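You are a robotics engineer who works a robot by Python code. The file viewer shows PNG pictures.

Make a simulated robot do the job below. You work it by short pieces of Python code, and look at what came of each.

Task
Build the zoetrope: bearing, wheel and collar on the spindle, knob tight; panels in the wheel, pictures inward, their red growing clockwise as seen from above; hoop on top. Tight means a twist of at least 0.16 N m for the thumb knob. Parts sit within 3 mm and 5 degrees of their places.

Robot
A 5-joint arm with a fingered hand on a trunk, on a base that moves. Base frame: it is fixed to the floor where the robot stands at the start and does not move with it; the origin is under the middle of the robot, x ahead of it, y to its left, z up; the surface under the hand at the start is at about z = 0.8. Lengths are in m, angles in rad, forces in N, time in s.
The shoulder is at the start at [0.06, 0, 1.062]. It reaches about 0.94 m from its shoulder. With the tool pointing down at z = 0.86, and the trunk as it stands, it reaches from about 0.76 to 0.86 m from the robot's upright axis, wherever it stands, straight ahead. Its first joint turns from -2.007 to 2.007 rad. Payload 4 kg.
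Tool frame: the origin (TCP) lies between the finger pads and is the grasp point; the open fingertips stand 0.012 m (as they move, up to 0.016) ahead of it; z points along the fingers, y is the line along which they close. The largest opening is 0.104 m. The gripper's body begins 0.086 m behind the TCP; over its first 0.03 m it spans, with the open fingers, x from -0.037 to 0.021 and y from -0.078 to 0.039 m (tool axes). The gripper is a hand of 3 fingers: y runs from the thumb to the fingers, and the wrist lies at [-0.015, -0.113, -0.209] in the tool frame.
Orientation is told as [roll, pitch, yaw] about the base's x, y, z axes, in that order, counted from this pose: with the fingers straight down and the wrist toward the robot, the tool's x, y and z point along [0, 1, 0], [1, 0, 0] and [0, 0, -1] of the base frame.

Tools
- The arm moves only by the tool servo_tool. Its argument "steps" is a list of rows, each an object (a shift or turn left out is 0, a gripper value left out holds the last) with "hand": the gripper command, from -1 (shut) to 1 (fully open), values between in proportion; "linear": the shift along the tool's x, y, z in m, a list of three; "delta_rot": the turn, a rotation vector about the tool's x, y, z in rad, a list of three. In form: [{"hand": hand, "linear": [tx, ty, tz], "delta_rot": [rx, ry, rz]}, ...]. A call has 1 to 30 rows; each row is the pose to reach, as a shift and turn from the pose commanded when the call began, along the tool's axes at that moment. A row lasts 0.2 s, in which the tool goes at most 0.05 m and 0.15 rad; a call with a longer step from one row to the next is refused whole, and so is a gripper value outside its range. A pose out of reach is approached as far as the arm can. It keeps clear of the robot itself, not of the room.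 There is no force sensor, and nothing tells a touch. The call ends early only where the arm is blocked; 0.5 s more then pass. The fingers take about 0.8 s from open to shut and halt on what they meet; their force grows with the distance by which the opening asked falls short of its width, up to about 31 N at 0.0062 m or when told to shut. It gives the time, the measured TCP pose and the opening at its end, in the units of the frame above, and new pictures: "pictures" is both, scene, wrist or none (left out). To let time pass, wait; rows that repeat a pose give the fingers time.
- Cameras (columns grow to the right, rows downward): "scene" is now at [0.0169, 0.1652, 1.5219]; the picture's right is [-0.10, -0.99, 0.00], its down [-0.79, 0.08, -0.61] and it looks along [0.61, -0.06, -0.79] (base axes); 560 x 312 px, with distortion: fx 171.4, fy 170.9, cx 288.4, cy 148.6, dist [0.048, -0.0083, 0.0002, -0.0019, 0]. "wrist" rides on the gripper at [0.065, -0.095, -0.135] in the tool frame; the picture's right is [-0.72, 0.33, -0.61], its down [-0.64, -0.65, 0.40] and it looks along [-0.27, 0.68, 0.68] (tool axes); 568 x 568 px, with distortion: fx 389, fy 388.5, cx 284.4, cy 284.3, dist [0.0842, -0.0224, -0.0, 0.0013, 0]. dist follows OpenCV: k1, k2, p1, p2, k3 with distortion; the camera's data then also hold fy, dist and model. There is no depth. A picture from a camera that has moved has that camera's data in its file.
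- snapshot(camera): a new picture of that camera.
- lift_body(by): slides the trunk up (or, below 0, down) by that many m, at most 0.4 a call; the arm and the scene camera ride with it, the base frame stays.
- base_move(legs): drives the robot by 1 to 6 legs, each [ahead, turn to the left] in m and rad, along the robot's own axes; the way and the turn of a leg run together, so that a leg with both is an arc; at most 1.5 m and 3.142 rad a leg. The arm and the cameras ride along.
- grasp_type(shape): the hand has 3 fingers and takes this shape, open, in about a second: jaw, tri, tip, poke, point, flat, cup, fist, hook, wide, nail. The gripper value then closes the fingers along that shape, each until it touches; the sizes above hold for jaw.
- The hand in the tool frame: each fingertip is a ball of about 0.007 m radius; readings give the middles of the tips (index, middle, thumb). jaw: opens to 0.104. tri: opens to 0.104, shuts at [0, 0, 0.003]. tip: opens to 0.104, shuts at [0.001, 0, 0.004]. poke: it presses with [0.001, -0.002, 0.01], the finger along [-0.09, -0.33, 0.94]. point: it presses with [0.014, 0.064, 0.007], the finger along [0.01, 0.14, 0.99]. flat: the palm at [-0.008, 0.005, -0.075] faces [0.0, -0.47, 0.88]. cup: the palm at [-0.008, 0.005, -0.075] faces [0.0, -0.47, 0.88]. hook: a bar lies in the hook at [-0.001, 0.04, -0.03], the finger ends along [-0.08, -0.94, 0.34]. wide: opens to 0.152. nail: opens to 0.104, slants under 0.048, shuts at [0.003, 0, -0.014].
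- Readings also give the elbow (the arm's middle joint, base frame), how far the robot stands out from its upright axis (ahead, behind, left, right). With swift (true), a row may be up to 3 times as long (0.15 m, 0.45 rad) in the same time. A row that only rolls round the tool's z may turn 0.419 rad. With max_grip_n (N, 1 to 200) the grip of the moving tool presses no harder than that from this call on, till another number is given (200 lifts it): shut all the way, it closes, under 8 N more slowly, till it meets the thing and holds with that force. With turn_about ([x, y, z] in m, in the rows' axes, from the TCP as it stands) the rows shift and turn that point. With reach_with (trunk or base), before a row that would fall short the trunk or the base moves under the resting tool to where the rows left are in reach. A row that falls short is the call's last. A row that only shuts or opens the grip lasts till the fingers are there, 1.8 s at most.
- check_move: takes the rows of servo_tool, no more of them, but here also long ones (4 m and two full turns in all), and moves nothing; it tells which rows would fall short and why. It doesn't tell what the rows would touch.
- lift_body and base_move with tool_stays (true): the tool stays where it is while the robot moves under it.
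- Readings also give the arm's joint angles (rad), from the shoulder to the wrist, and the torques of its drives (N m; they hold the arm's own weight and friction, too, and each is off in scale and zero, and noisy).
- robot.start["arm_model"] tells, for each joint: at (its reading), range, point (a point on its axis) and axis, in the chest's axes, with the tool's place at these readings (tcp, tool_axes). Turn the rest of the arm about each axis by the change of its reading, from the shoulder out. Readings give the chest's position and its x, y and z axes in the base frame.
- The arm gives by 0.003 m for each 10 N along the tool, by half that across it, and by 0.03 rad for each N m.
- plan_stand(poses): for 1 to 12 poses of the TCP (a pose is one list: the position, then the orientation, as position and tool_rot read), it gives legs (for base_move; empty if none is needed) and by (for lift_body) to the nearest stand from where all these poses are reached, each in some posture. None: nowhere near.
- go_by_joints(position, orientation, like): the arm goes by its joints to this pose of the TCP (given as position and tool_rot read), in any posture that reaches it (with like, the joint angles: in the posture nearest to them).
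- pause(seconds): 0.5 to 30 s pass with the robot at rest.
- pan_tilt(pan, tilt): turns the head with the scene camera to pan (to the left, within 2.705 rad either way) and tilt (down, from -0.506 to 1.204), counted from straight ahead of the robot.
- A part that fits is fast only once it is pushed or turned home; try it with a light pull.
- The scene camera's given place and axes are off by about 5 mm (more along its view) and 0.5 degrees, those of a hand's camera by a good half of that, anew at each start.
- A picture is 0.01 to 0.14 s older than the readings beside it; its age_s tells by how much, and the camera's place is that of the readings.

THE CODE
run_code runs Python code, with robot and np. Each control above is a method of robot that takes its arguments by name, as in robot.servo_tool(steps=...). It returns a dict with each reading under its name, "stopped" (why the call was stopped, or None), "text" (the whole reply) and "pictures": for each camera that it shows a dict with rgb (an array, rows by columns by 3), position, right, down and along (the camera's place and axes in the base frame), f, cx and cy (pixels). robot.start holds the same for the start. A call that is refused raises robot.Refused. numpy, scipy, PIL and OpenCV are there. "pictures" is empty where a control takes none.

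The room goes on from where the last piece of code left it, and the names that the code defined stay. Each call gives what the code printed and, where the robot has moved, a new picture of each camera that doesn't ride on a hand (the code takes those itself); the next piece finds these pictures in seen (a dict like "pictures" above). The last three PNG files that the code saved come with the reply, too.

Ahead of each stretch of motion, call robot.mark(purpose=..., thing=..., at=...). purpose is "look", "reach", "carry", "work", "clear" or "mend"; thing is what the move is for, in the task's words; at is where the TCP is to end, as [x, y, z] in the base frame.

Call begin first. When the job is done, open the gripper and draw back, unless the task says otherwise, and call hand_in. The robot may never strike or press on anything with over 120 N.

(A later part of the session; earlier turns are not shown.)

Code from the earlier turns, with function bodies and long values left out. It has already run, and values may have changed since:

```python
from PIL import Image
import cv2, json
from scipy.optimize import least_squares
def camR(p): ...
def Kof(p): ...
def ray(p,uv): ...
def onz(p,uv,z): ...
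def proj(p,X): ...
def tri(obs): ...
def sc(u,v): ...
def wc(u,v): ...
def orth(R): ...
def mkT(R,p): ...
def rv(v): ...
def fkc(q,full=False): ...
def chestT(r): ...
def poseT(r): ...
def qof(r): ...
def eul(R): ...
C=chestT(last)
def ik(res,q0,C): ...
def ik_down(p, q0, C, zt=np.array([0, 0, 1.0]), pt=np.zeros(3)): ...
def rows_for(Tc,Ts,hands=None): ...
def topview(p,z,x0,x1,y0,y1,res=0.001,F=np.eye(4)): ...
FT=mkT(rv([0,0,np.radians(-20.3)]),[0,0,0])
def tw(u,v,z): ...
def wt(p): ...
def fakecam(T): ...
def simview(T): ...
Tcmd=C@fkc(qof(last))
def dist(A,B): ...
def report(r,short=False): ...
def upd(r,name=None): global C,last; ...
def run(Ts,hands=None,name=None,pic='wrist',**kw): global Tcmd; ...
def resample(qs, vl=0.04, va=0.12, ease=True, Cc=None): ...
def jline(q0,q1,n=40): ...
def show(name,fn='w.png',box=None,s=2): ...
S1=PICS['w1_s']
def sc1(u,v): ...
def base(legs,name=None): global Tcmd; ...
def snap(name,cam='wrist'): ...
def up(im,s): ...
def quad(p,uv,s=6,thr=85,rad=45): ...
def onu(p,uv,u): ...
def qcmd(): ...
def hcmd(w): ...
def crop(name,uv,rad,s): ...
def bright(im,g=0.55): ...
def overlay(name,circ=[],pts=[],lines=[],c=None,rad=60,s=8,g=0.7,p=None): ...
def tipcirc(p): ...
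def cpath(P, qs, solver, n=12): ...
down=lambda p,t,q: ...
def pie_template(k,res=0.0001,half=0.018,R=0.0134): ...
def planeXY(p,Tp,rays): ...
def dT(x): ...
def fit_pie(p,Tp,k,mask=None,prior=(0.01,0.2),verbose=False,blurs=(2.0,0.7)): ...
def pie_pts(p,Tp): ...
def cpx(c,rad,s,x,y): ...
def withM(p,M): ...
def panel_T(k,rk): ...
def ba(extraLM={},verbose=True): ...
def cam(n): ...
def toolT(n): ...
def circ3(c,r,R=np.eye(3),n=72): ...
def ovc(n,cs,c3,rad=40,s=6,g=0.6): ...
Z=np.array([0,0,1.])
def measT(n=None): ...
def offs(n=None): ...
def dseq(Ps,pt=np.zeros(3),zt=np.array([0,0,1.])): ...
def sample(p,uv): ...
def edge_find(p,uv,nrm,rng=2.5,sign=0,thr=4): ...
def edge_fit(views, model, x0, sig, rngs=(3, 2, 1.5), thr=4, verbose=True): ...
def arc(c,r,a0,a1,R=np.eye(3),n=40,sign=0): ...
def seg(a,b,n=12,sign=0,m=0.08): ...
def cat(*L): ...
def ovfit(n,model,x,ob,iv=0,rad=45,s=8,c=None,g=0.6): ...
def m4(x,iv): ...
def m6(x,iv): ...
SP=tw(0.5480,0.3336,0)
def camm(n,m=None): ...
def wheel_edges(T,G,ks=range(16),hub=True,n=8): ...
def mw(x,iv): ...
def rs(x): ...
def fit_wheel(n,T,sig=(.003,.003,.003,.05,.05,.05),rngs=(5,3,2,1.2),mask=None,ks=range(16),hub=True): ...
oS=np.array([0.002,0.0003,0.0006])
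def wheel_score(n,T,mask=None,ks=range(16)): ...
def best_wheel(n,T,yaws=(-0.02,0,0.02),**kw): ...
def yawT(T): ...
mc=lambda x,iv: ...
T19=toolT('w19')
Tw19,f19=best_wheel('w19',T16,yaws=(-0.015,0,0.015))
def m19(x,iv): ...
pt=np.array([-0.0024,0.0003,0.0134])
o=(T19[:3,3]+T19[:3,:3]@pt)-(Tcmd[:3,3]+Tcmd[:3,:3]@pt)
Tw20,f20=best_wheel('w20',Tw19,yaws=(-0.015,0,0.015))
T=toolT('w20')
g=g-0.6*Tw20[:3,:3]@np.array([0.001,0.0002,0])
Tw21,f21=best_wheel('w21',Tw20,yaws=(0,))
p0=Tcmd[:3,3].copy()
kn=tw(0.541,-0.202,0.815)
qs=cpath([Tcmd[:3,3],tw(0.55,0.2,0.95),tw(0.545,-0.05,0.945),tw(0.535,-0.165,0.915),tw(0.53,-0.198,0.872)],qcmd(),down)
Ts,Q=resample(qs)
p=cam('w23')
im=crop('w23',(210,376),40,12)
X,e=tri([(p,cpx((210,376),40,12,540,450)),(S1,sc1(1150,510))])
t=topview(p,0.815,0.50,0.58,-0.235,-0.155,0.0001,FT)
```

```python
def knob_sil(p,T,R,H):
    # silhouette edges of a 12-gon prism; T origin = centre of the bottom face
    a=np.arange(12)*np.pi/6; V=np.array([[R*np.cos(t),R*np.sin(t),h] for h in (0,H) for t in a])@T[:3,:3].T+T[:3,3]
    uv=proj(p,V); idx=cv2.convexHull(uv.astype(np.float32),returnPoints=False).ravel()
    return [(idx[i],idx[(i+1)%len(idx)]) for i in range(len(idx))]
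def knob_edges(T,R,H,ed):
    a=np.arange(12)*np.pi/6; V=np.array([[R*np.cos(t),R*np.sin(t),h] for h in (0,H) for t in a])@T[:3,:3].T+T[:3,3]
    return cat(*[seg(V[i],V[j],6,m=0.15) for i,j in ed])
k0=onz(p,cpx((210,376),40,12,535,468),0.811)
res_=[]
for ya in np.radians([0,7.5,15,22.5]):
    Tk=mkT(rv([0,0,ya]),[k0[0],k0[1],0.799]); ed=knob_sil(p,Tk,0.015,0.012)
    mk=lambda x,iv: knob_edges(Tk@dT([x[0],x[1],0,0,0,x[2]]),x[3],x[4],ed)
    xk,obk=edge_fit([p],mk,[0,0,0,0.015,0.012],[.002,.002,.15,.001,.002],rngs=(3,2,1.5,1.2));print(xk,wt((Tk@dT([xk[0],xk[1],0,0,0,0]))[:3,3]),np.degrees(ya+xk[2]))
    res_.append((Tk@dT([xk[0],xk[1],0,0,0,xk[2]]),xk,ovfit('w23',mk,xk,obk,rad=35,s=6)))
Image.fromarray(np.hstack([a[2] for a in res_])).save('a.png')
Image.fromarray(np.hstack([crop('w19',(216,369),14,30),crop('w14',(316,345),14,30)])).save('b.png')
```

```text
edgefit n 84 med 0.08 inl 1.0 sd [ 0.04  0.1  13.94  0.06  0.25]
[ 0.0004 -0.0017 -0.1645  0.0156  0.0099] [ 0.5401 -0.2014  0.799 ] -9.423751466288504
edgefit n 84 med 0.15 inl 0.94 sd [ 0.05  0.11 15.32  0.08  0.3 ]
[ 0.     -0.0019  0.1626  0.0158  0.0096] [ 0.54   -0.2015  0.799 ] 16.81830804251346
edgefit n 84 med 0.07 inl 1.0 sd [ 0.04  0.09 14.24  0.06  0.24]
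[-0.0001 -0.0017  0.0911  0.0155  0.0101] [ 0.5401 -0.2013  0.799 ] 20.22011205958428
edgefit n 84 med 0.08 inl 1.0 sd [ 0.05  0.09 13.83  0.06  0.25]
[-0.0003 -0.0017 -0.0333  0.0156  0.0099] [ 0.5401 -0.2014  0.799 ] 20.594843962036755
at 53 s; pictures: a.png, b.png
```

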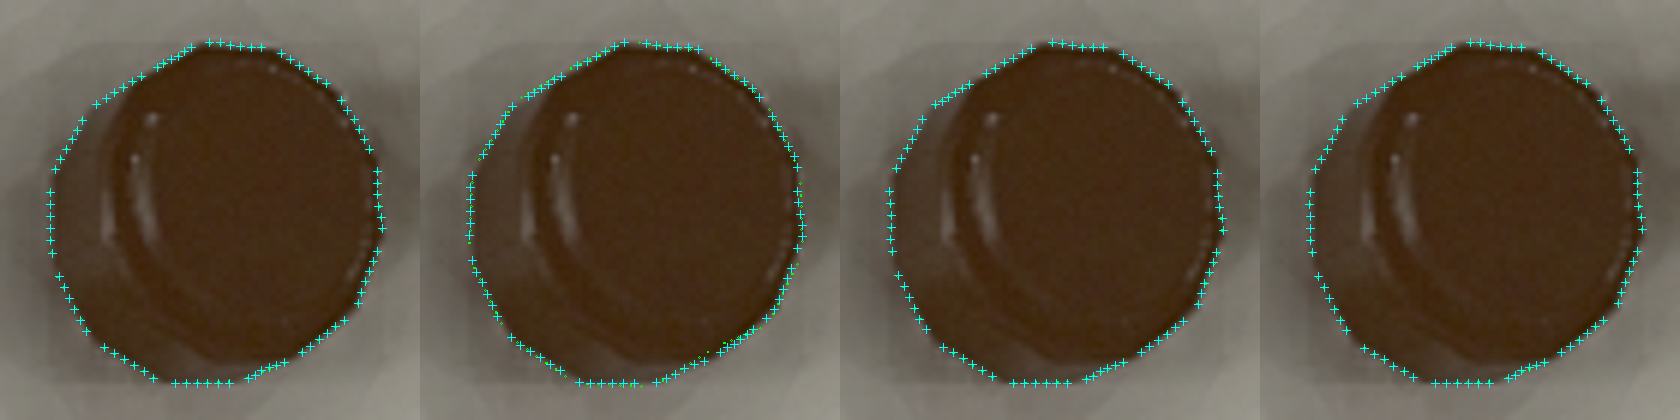

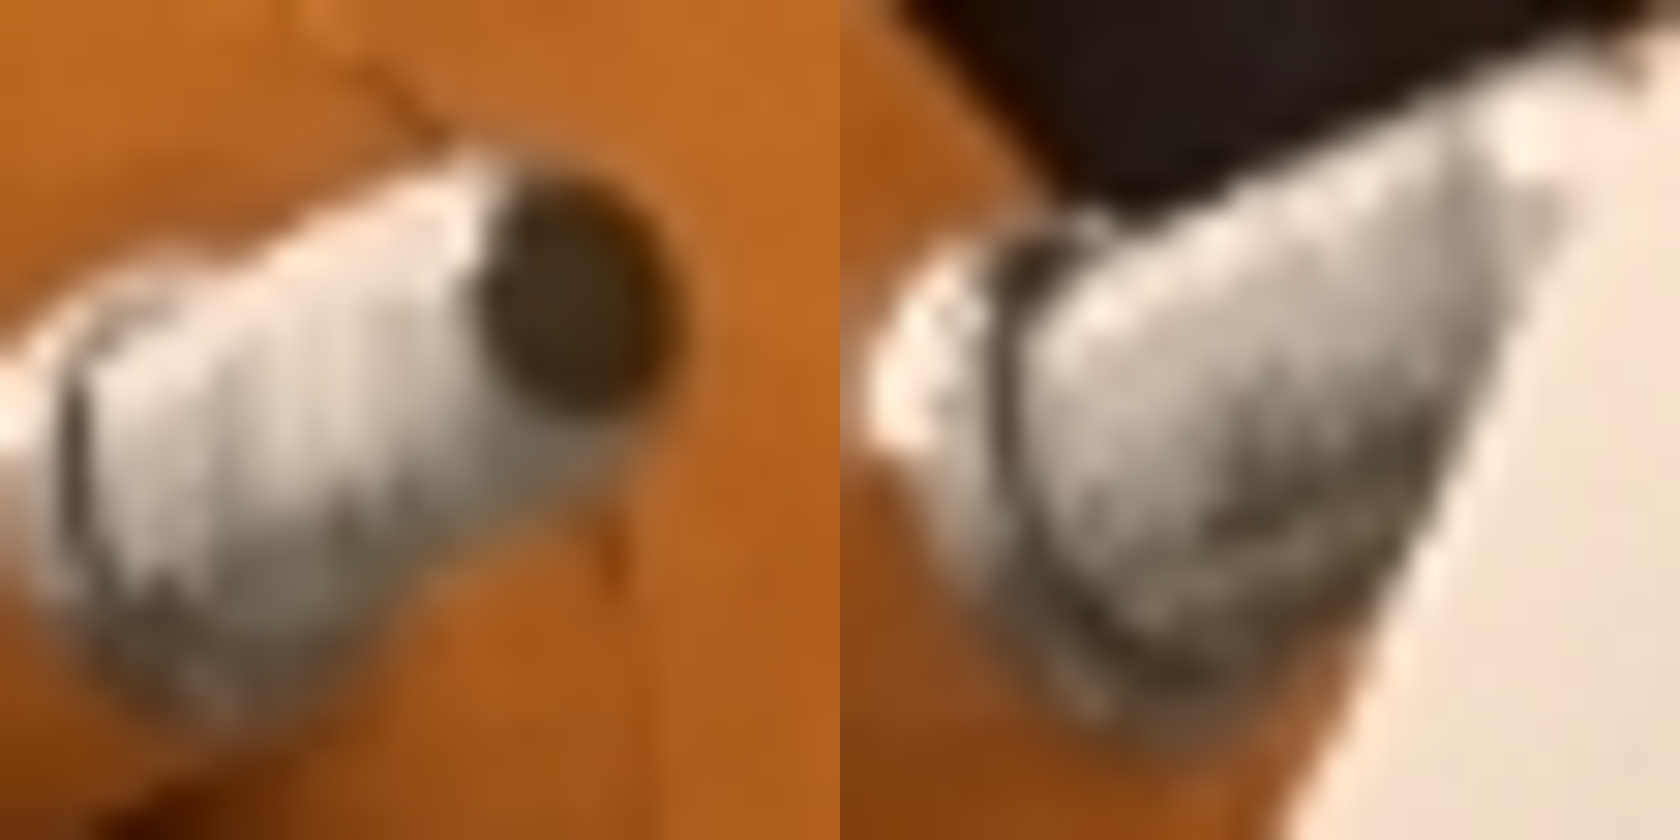

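```python
TK0=res_[3][0];KR,KH=0.01555,0.010
T23=toolT('w23');o=T23[:3,3]-Tcmd[:3,3];print(o)
pt=np.array([-0.003,0.0,0])
g=np.r_[TK0[:2,3]-o[:2],0.8088]
Ts=dseq([g+Z*h for h in (0.042,0.018,0.005,0)],pt)
r=run(Ts+[Ts[-1]],[hcmd(0.048)]*4+[-1],name='w24',max_grip_n=10)
print(r['fingertips'])
robot.mark(purpose='carry',thing='knob',at=list(map(float,tw(0.548,0.333,0.915))))
p0=Tcmd[:3,3].copy()
Ts,Q=resample(cpath([p0,p0+0.04*Z,tw(0.542,-0.175,0.915),tw(0.548,-0.06,0.945),tw(0.552,0.22,0.945),tw(0.552,0.322,0.935)],qcmd(),down))
r=run(dseq([p0+0.006*Z])+Ts,name='w25')
print(r['fingertips'])
Image.fromarray(np.hstack([bright(crop('w24',(265,365),60,7),.5),bright(crop('w25',(255,365),60,7),.5)])).save('a.png')
```

```text
[0.0032 0.0015 0.0008]
t=54.5 stop None tab [ 0.5411 -0.1996  0.8127] grip 0.0348 q [ 1.836  0.637  1.993 -0.133  0.007]
   err mm(table) [1.6 2.  3.9] rot mrad(tool) [1.  3.  2.4] chest [0.092, 0.0399, 1.0617] tq [ -0.61 -13.73  -4.47  -0.52   0.07]
[[0.0064, 0.0223, 0.0041], [-0.0108, 0.0224, 0.0045], [0.0, -0.0285, 0.0021]]
t=59.1 stop None tab [0.5541 0.3234 0.9359] grip 0.02 q [0.798 0.244 2.157 0.089 0.002]
   err mm(table) [2.1 1.4 0.9] rot mrad(tool) [-6.  1. -0.] chest [0.0923, 0.0395, 1.0616] tq [ -0.75 -11.4   -6.46  -0.68   0.14]
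[[0.0062, 0.0162, 0.0032], [-0.0111, 0.0131, 0.0041], [0.0007, -0.0214, 0.0027]]
at 59 s; pictures: scene, a.png
```

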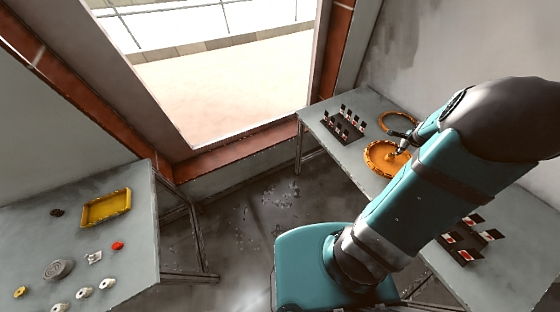

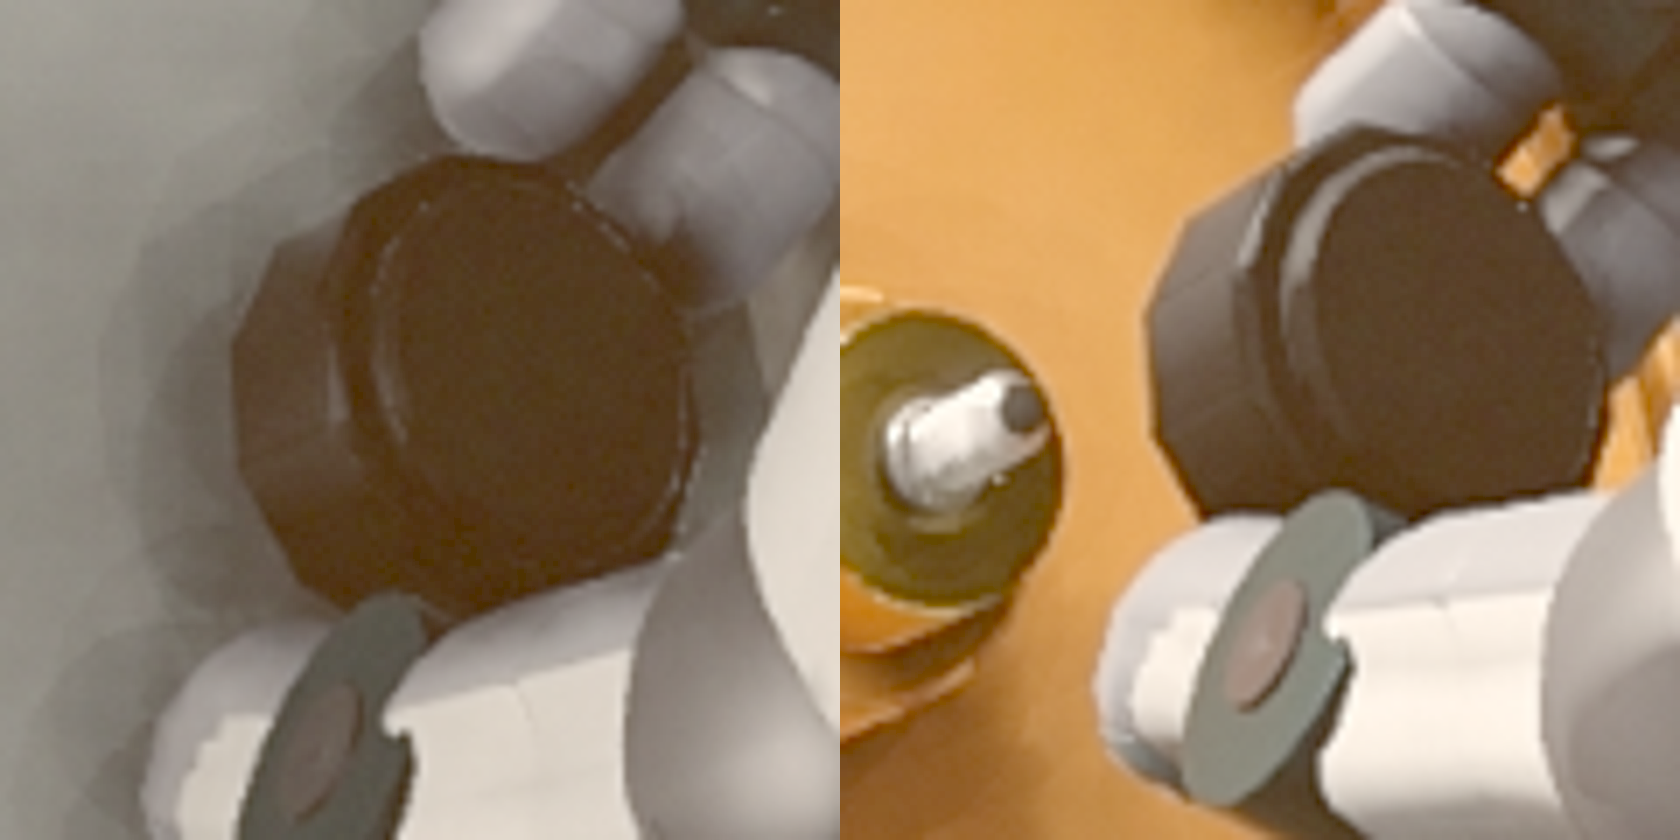

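```python
def kmask(n,polys):
    m=np.ones((568,568),np.uint8)
    for P in polys: cv2.fillPoly(m,[np.array(P).round().astype(np.int32)],0)
    return m>0
def fit_knob(n,T,mask,sig=(.003,.003,.003,.1,.1,.15),yaws=(0,10,20),rngs=(4,3,2,1.2),cap=None,thr=6):
    out=[];p=camm(n,mask)
    for ya in yaws:
        Tk=T@dT([0,0,0,0,0,np.radians(ya)])
        for it in range(2):
            ed=knob_sil(p,Tk,KR,KH)
            mk=lambda x,iv,Tk=Tk,ed=ed: knob_edges(Tk@dT(x),KR,KH,ed)
            x,ob=edge_fit([p],mk,np.zeros(6),sig,rngs=rngs if it==0 else (1.5,1.2),thr=thr,verbose=False)
            Tk=Tk@dT(x)
        e,nn,ok=ob[0]; d=np.abs(((proj(p,mk(x,0)[0])-e)*nn).sum(1))[ok]
        out.append((np.exp(-(d/0.35)**2).sum(),Tk,(mk,x,ob),len(d)))
    print([(round(o[0],1),o[3]) for o in out])
    return max(out,key=lambda o:o[0])[1:3]
f24=lambda x,y:cpx((265,365),60,7,x,y); f25=lambda x,y:cpx((255,365),60,7,x-840,y)
m24=kmask('w24',[[f24(*a) for a in [(310,600),(400,570),(440,600),(660,540),(720,470),(840,400),(840,840),(200,840)]]])
m25=kmask('w25',[[f25(*a) for a in [(1190,505),(1340,475),(1400,505),(1590,480),(1680,440),(1680,840),(1040,840)]]])
TK24,fk24=fit_knob('w24',TK0,m24,sig=(.003,.003,.002,.01,.01,.1),yaws=(-5,0,5))
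HK24=np.linalg.inv(toolT('w24'))@TK24;print(wt(TK24[:3,3]),HK24[:3,3],HK24[:3,2])
TK25,fk25=fit_knob('w25',toolT('w25')@dT([0,0,-0.002,0,0,0])@HK24,m25,yaws=(-15,-7,0,7),rngs=(6,4,3,2,1.2))
HK=np.linalg.inv(toolT('w25'))@TK25;print(HK[:3,3],HK[:3,2])
Image.fromarray(np.hstack([ovfit('w24',*fk24,rad=42,s=10,g=.5),ovfit('w25',*fk25,rad=42,s=10,g=.5)])).save('a.png')
```

```text
[(np.float64(37.0), 49), (np.float64(35.6), 50), (np.float64(36.8), 49)]
[ 0.5384 -0.203   0.8015] [-0.0026  0.0005  0.0109] [ 0.0127 -0.0185 -0.9997]
[(np.float64(45.8), 52), (np.float64(45.8), 52), (np.float64(39.7), 51), (np.float64(40.8), 52)]
[-0.0019  0.0022  0.0105] [ 0.0433  0.0041 -0.9991]
at 59 s; pictures: a.png
```

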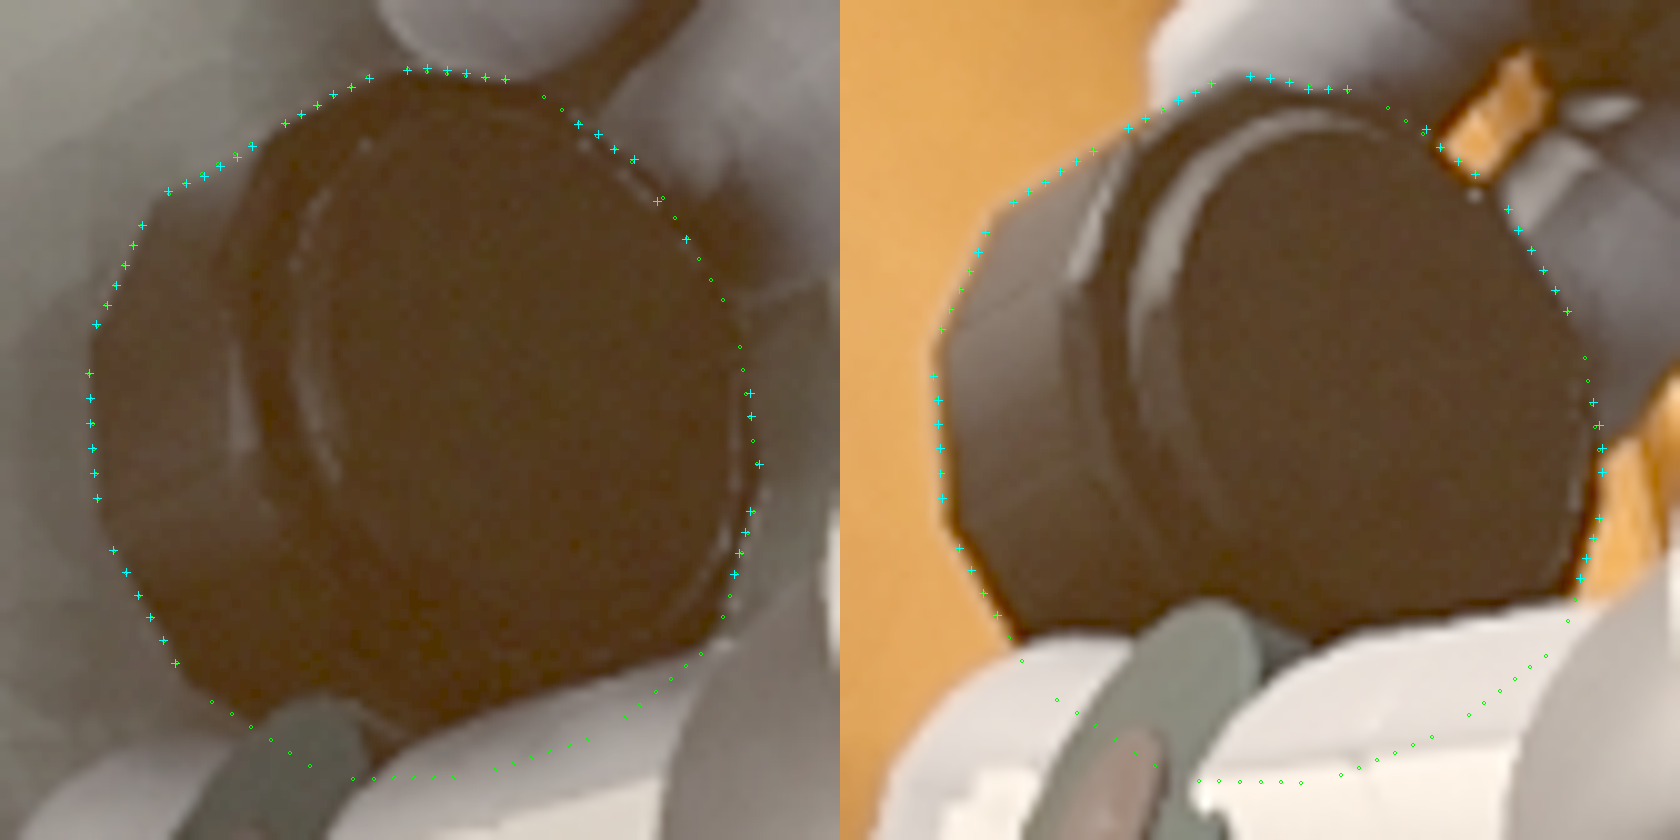

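```python
KR,KH=0.015,0.0097
for n,T,m in (('w23',TK0,None),('w24',TK24,m24),('w25',TK25,m25)):
    pc=cam(n)['position']; T=T.copy(); T[:3,3]=pc+(T[:3,3]-pc)*0.015/0.01555
    Tn,f=fit_knob(n,T,np.ones((568,568),bool) if m is None else m,yaws=(0,),rngs=(2,1.5,1.2),sig=(.003,.003,.003,.1,.1,.1) if n=='w25' else (.003,.003,.003,.005,.005,.1))
    H=np.linalg.inv(toolT(n))@Tn; print(n,wt(Tn[:3,3]),'in tool',H[:3,3],H[:3,2])
HK=H;TK25=Tn
Tw25,f25_=best_wheel('w25',Tw21,yaws=(-0.015,0,0.015));print(wt(Tw25[:3,3]),yawT(Tw25))
print('tip',wt(onz(cam('w25'),f25(1022,407),Tw25[2,3]+0.0232)))
p=cam('w25')
Image.fromarray(np.hstack([ovfit('w25',*f,rad=42,s=10,g=.5),overlay('w25',tipcirc(p|{'T':toolT('w25')}),c=(275,355),rad=60,s=7)])).save('a.png')
```

```text
[(np.float64(75.5), 84)]
w23 [ 0.5385 -0.1972  0.8063] in tool [0.0021 0.0057 0.0665] [ 0.0053  0.0026 -1.    ]
[(np.float64(37.0), 49)]
w24 [ 0.5372 -0.1992  0.8064] in tool [-0.0003 -0.0028  0.006 ] [ 0.0152 -0.0197 -0.9997]
[(np.float64(45.8), 52)]
w25 [0.5519 0.3233 0.9307] in tool [ 0.0004 -0.0012  0.0055] [ 0.0436  0.0052 -0.999 ]
edgefit n 162 med 0.29 inl 0.89 sd [0.08 0.07 0.09 1.56 1.11 1.01]
edgefit n 162 med 0.23 inl 0.9 sd [0.07 0.07 0.08 1.51 1.08 1.05]
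edgefit n 175 med 0.11 inl 0.93 sd [0.05 0.05 0.06 1.14 0.85 0.73]
[0.546  0.3331 0.8847] 39.686602013178764
tip [0.5463 0.3329 0.9079]
at 59 s; pictures: a.png
```

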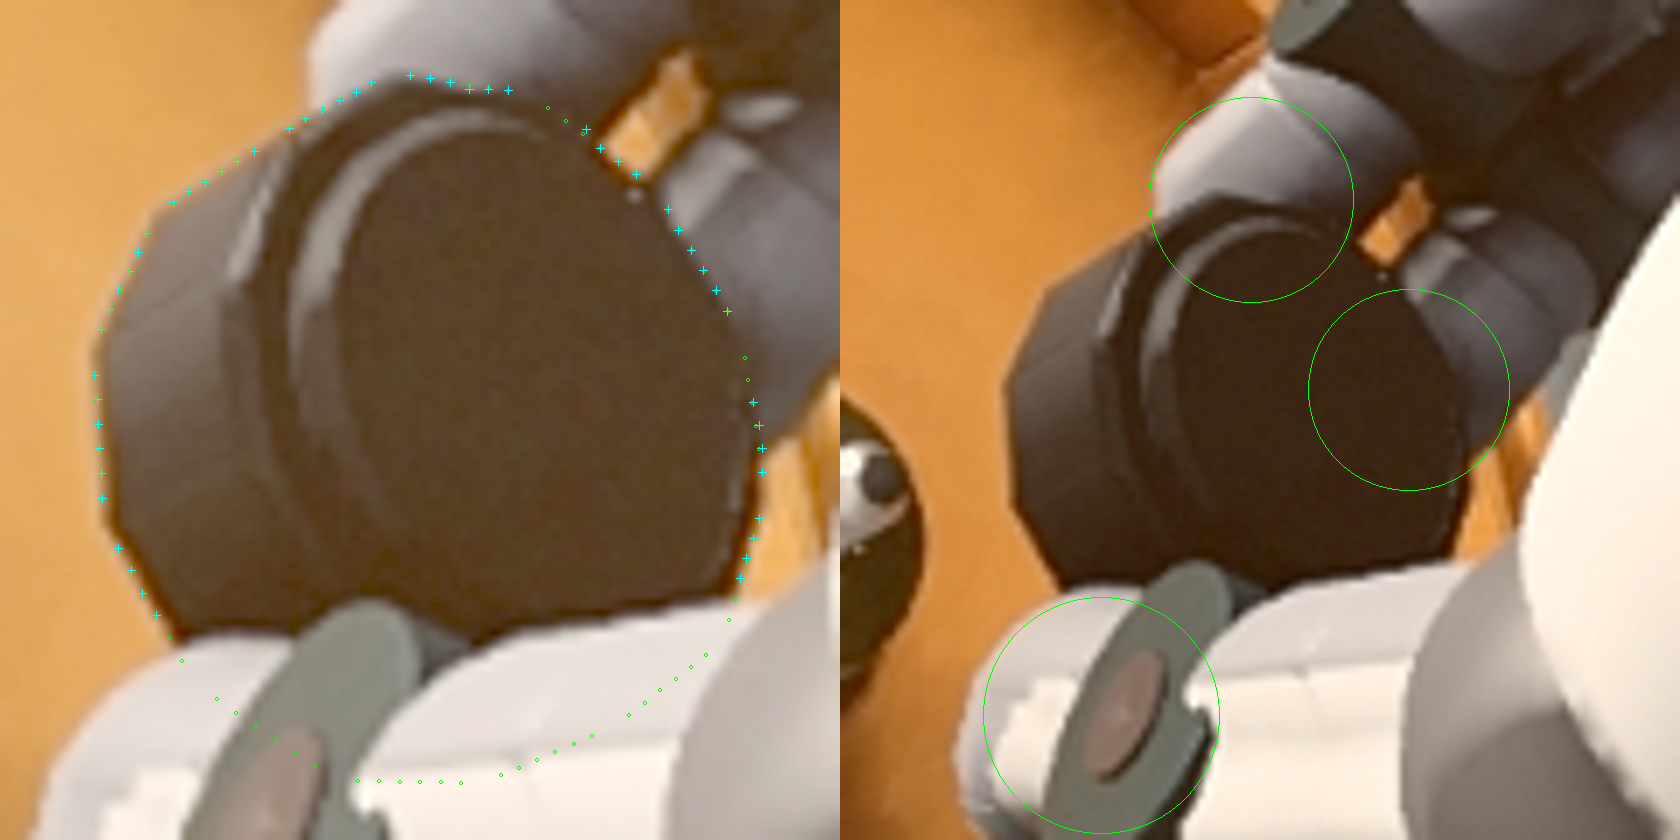

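```python
pt=(HK@[0,0,-0.0065,1])[:3];zt=-HK[:3,2]
T=toolT('w25')
o=(T@np.r_[pt,1])[:3]-(Tcmd@np.r_[pt,1])[:3];print(wt(Tw25[:3,3]-o))
gk=Tw25[:3,3]-o; gk[:2]=0.5*gk[:2]+0.5*tw(0.5452,0.3329,0)[:2]
r=run(dseq([gk+h*Z for h in (0.032,0.026,0.022,0.0195)],pt,zt),name='w26')
TWL=Tw25
def thumbmask(n):
    p=cam(n); th=p['tips'][2]; dy=(th[1]+0.0214)/0.0082*-18.6
    return kmask(n,[[f25(*a)+[-dy*0.3,dy] for a in [(1190,505),(1340,475),(1400,505),(1590,480),(1680,440),(1680,900),(1040,900)]]])
def knobstate(n,Tk,**kw):
    global TWL
    TWL,_=best_wheel(n,TWL,yaws=(-0.03,-0.015,0,0.015,0.03),hub=False)
    Tk,f=fit_knob(n,Tk,thumbmask(n),**kw)
    D=np.linalg.inv(mkT(FT[:3,:3],TWL[:3,3]))@Tk; H=np.linalg.inv(toolT(n))@Tk
    print('knob rel hub',D[:3,3],'axis',D[:3,2],'yaw',round(yawT(Tk),1),'| in tool',H[:3,3],H[:3,2],'wheel',wt(TWL[:3,3]),round(yawT(TWL),2))
    Image.fromarray(ovfit(n,*f,rad=60,s=7,g=.55)).save('a.png')
    return Tk,H
import io,contextlib
_ef=edge_fit
def edge_fit(*a,**k):
    k.setdefault('verbose',False); return _ef(*a,**k)
TK26,HK26=knobstate('w26',toolT('w26')@HK,yaws=(-4,0,4))
```

```text
[0.5448 0.3318 0.8834]
t=60.1 stop None tab [0.5493 0.3332 0.9166] grip 0.02 q [0.782 0.283 2.183 0.019 0.072]
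   err mm(table) [3.  1.1 1.7] rot mrad(tool) [-1.9  0.4  0.1] chest [0.0924, 0.0396, 1.0616] tq [ -0.6  -12.2   -5.51  -0.71   0.06]
[(np.float64(38.9), 51), (np.float64(39.3), 51), (np.float64(33.1), 50)]
knob rel hub [-0.     -0.0001  0.0254] axis [-0.0095  0.0116  0.9999] yaw 97.5 | in tool [ 0.0004 -0.0013  0.0055] [ 0.0575  0.0049 -0.9983] wheel [0.5474 0.3327 0.8847] 39.71
at 60 s; pictures: scene, a.png
```

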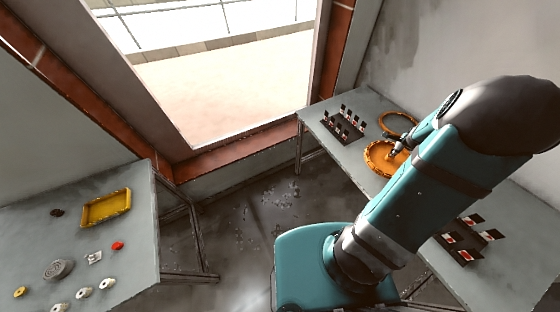

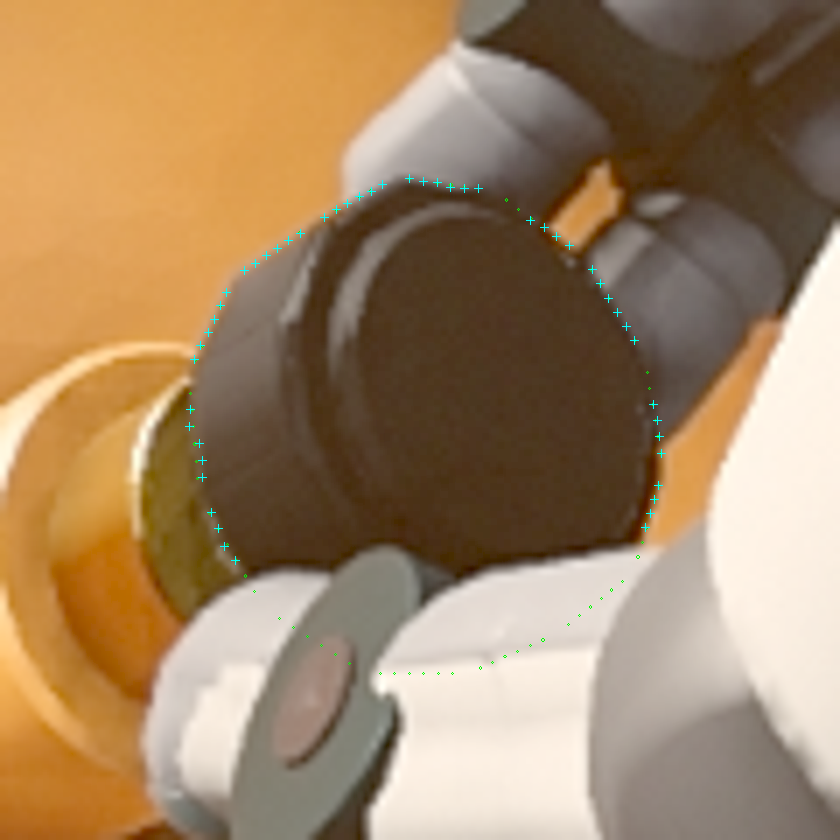

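```python
r=run(dseq([gk+h*Z for h in (0.018,0.0165)],pt,zt),name='w27')
TK27,HK27=knobstate('w27',toolT('w27')@HK26,yaws=(-4,0,4))
```

```text
t=60.9 stop None tab [0.5495 0.333  0.9137] grip 0.0202 q [0.782 0.288 2.185 0.012 0.072]
   err mm(table) [3.2 0.9 1.8] rot mrad(tool) [-3.8  0.4 -0.3] chest [0.0924, 0.0395, 1.0616] tq [ -1.05 -11.66  -5.43  -0.46   0.07]
[(np.float64(39.5), 50), (np.float64(39.5), 50), (np.float64(39.4), 50)]
knob rel hub [ 0.0007 -0.0003  0.023 ] axis [-0.0005  0.0194  0.9998] yaw 97.6 | in tool [ 0.0002 -0.0011  0.0056] [ 0.0612  0.0156 -0.998 ] wheel [0.5471 0.3324 0.8852] 39.7
at 61 s; pictures: scene, a.png
```

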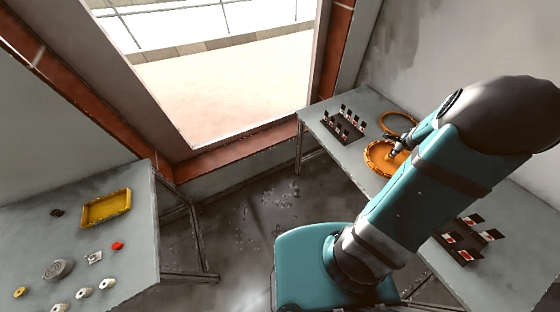

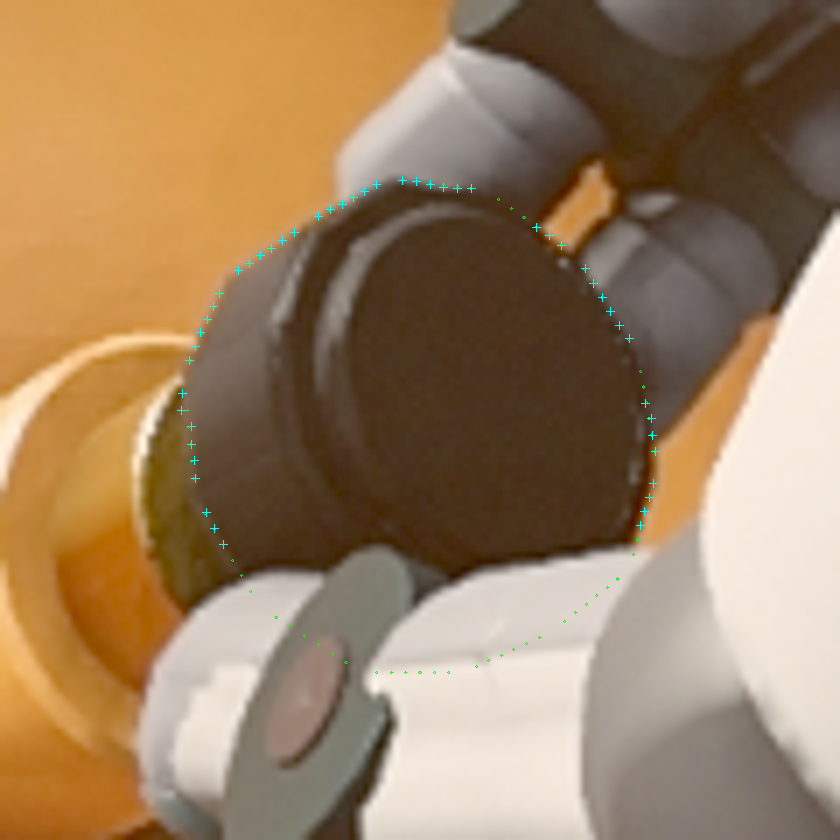

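```python
gk[:2]-=(FT[:3,:3]@np.array([0.0004,-0.0002,0]))[:2]
r=run(dseq([gk+h*Z for h in (0.015,0.0135)],pt,zt),name='w28')
TK28,HK28=knobstate('w28',toolT('w28')@HK27,yaws=(-4,0,4))
```

```text
t=61.7 stop None tab [0.5488 0.3338 0.9125] grip 0.0213 q [0.782 0.291 2.187 0.005 0.073]
   err mm(table) [2.8 1.5 3.6] rot mrad(tool) [-7.   3.4  2.5] chest [0.0922, 0.0393, 1.0617] tq [-0.96 -9.41 -3.68  0.26  0.05]
[(np.float64(40.6), 50), (np.float64(39.7), 51), (np.float64(39.6), 50)]
knob rel hub [ 0.0007 -0.0003  0.0231] axis [0.0081 0.0061 0.9999] yaw 97.8 | in tool [-0.     -0.0011  0.0046] [ 0.0476  0.0209 -0.9986] wheel [0.5467 0.3334 0.885 ] 39.75
at 62 s; pictures: scene, a.png
```

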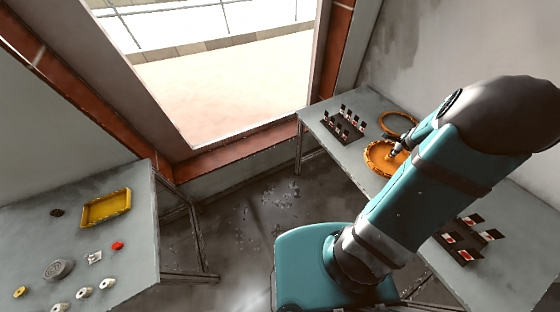

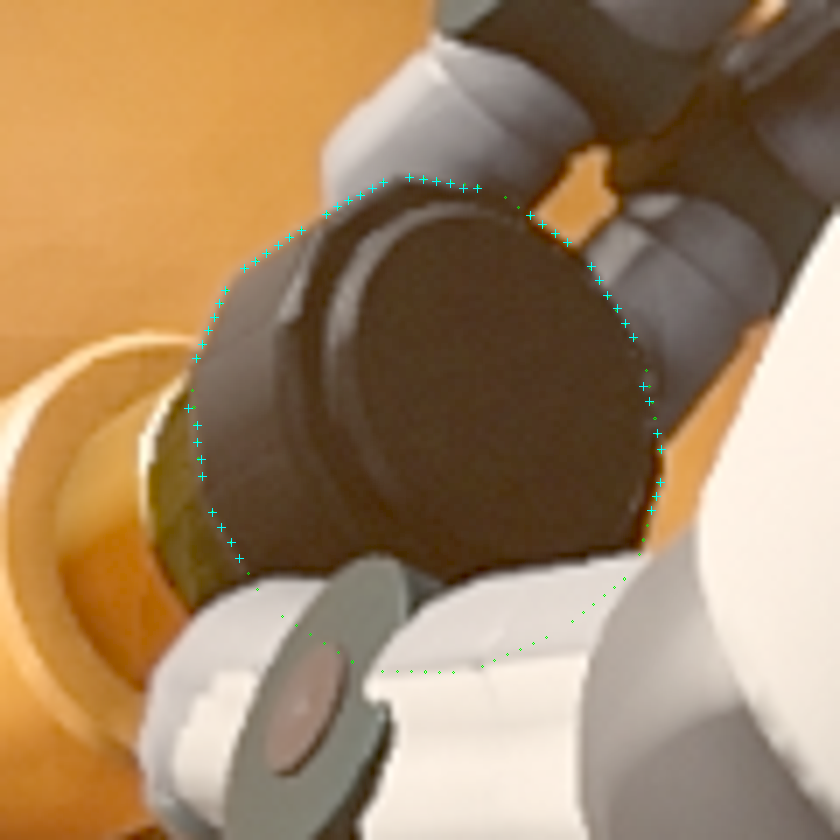

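```python
def ik_roll(p,psi,q0,pt,yz=0.0):
    s=least_squares(lambda x:(lambda T:np.r_[T[:3,3]+T[:3,:3]@pt-p,0.3*(T[2,1]-yz)])(C@fkc(np.r_[x,psi])),q0[:4],xtol=1e-12,ftol=1e-12)
    return np.r_[s.x,psi],np.abs(s.fun).max()
def yawy(T): return np.degrees(np.arctan2(*(FT[:3,:3].T@T[:3,1])[1::-1]))
ck=np.array([0.0002,-0.0011,0.0035])
pc=(Tcmd@np.r_[ck,1])[:3];yz=Tcmd[2,1];q=qcmd();Ts=[]
for psi,dz in zip((0.15,0.28,0.42,0.53,0.58),(0.0007,0.001,0.0013,0.0016,0.0017)):
    q,e=ik_roll(pc+dz*Z,psi,q,ck,yz);Ts.append(C@fkc(q));print(q,e,round(yawy(Ts[-1])-yawy(Tcmd),1),np.degrees(np.arcsin(Ts[-1][2,0])))
robot.mark(purpose='work',thing='knob',at=list(map(float,Ts[-1][:3,3])))
r=run(Ts,name='w29');print(r['fingertips'])
TK29,HK29=knobstate('w29',TK28,yaws=(-25,-18,-10,-3))
show('w29')
```

```text
[ 0.7851  0.2924  2.2007 -0.0078  0.15  ] 1.8673877721919752e-10 -3.9 5.249261189547722
[ 0.7941  0.288   2.2207 -0.0373  0.28  ] 9.177323123665815e-09 -10.3 9.901805352004072
[ 0.8028  0.2829  2.2511 -0.0877  0.42  ] 9.325873406851315e-15 -17.1 15.162155154942905
[ 0.8088  0.2795  2.2812 -0.1426  0.53  ] 1.3655743202889425e-14 -22.2 19.571686289452025
[ 0.8113  0.2788  2.2966 -0.1728  0.58  ] 6.527465234995589e-09 -24.5 21.68093353055413
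t=63.2 stop None tab [0.547  0.3318 0.9125] grip 0.0205 q [ 0.812  0.278  2.292 -0.166  0.578]
   err mm(table) [1.2 1.1 2.2] rot mrad(tool) [ 0.2 -1.4 -2.8] chest [0.0923, 0.0392, 1.0616] tq [ -1.64 -11.89  -5.51  -0.91   0.11]
[[0.0069, 0.0171, 0.0034], [-0.0114, 0.0132, 0.0032], [-0.002, -0.0211, 0.0037]]
[(np.float64(42.3), 54), (np.float64(43.0), 55), (np.float64(43.1), 55), (np.float64(41.8), 54)]
knob rel hub [ 0.0006 -0.0006  0.0231] axis [-0.0457 -0.0245  0.9987] yaw 81.4 | in tool [-0.0005  0.0004  0.0044] [ 0.3419 -0.0372 -0.939 ] wheel [0.5467 0.3333 0.8846] 39.71
at 63 s; pictures: scene, a.png, w.png
```

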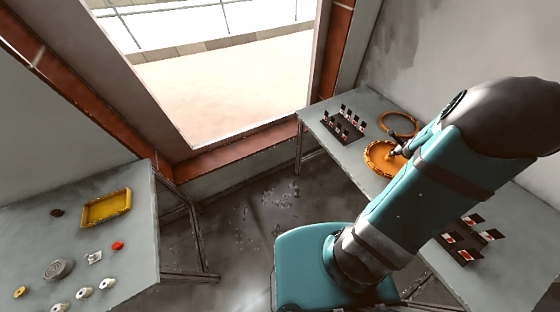

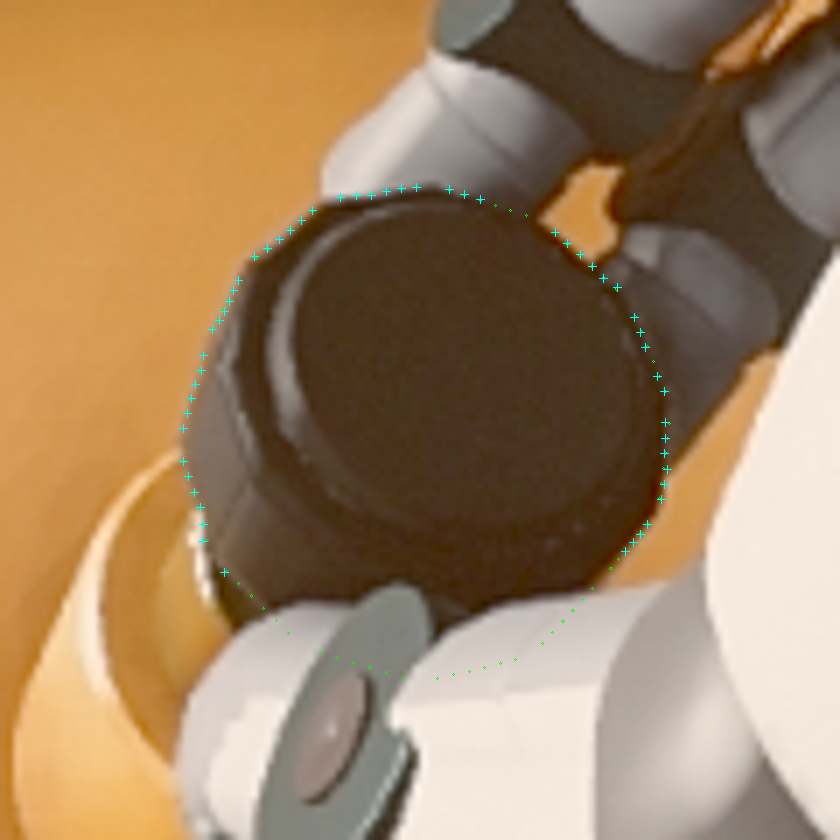

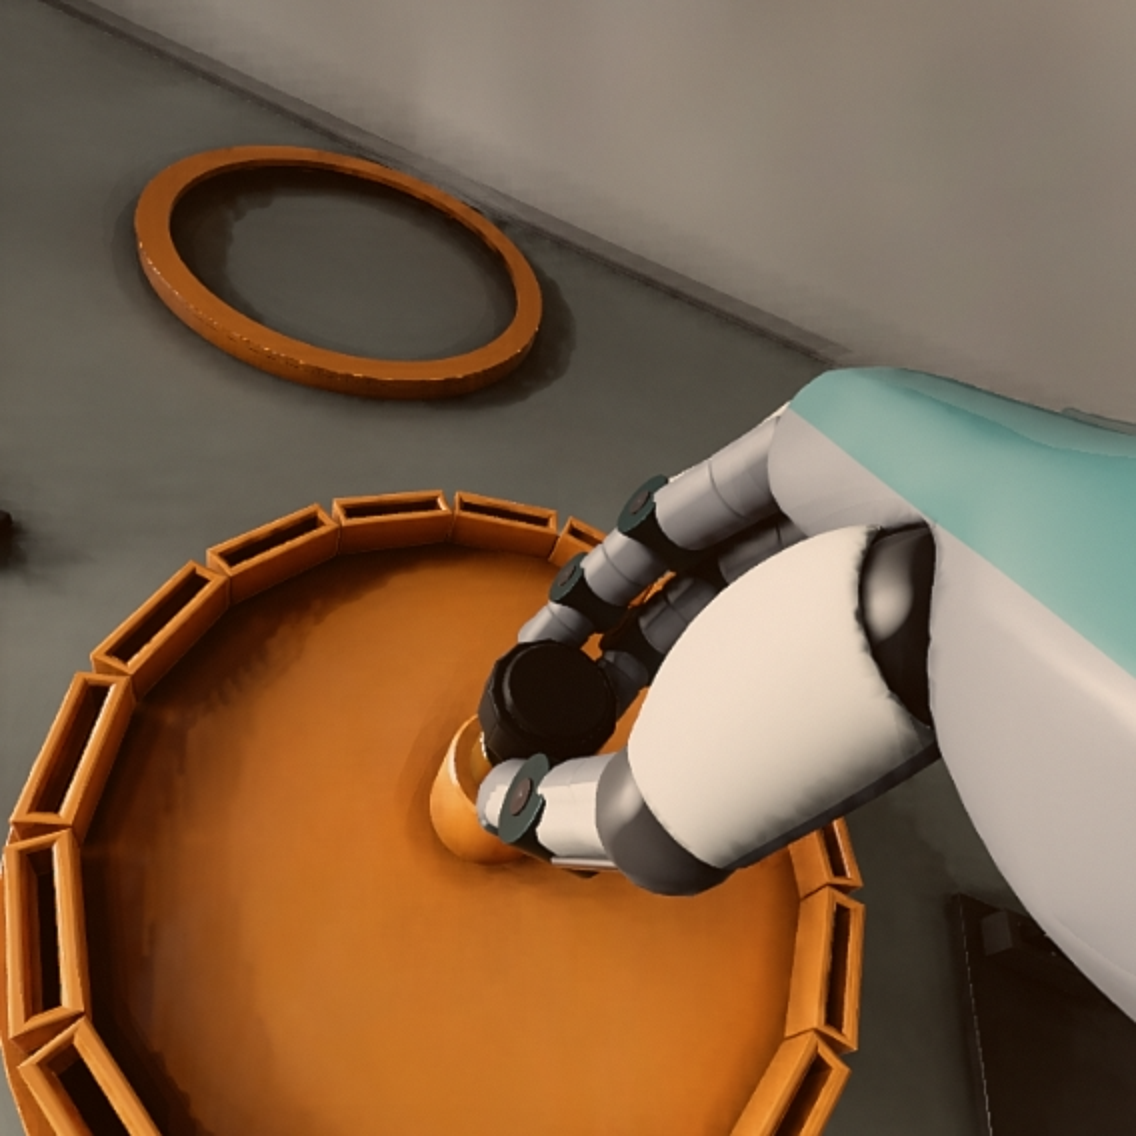

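```python
KC=Tw25[:3,3]*0+tw(0.5472,0.3333,0.885)     # hub top, world
OFF=tw(0.0020,0.0010,0.0016)                 # true minus commanded near the spindle
zf=np.array([0.0,0.14,0.99]);zf/=np.linalg.norm(zf)
tipc=np.array([0.014,0.063,0.0])
rad_dir=KC-(C@[0.06,0,0,1])[:3];rad_dir[2]=0;rad_dir/=np.linalg.norm(rad_dir)
qe,e=ik_down(KC+rad_dir*0.03+0.060*Z-OFF,qcmd(),C,zf,tipc)
p0=Tcmd.copy();q0=qcmd()
qm,e=ik_roll((Tcmd@np.r_[ck,1])[:3]+0.024*Z,0.48,q0,ck,yz)
robot.mark(purpose='work',thing='knob',at=list(map(float,(C@fkc(qe))[:3,3])))
Ts,Q=resample(jline(q0,qm)+jline(qm,qe),va=0.13,vl=0.025)
r=run([p0]+Ts,[hcmd(0.05)]*(len(Ts)+1))
r=robot.grasp_type(shape='point');upd(r);report(r);print(r['fingertips'],r['shape'])
snap('w30');show('w30')
```

```text
t=66.2 stop None tab [0.5231 0.309  0.9539] grip 0.0496 q [ 0.801  0.169  2.145  0.321 -0.005]
   err mm(table) [3.4 0.2 1.7] rot mrad(tool) [ 1.5 -2.2 -1.2] chest [0.0925, 0.0396, 1.0616] tq [ -0.36 -10.27  -6.96  -0.48   0.08]
t=67.8 stop None tab [0.5231 0.309  0.9538] grip 0.0 q [ 0.801  0.169  2.147  0.321 -0.003]
   err mm(table) [3.4 0.2 1.6] rot mrad(tool) [ 0.5 -2.2 -1.2] chest [0.0923, 0.0396, 1.0616] tq [ -0.55 -10.98  -6.4   -0.45   0.03]
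[[0.0134, 0.0656, -0.0006], [-0.0094, -0.0076, -0.0563], [0.0179, 0.033, -0.0273]] point
at 68 s; pictures: scene, w.png
```

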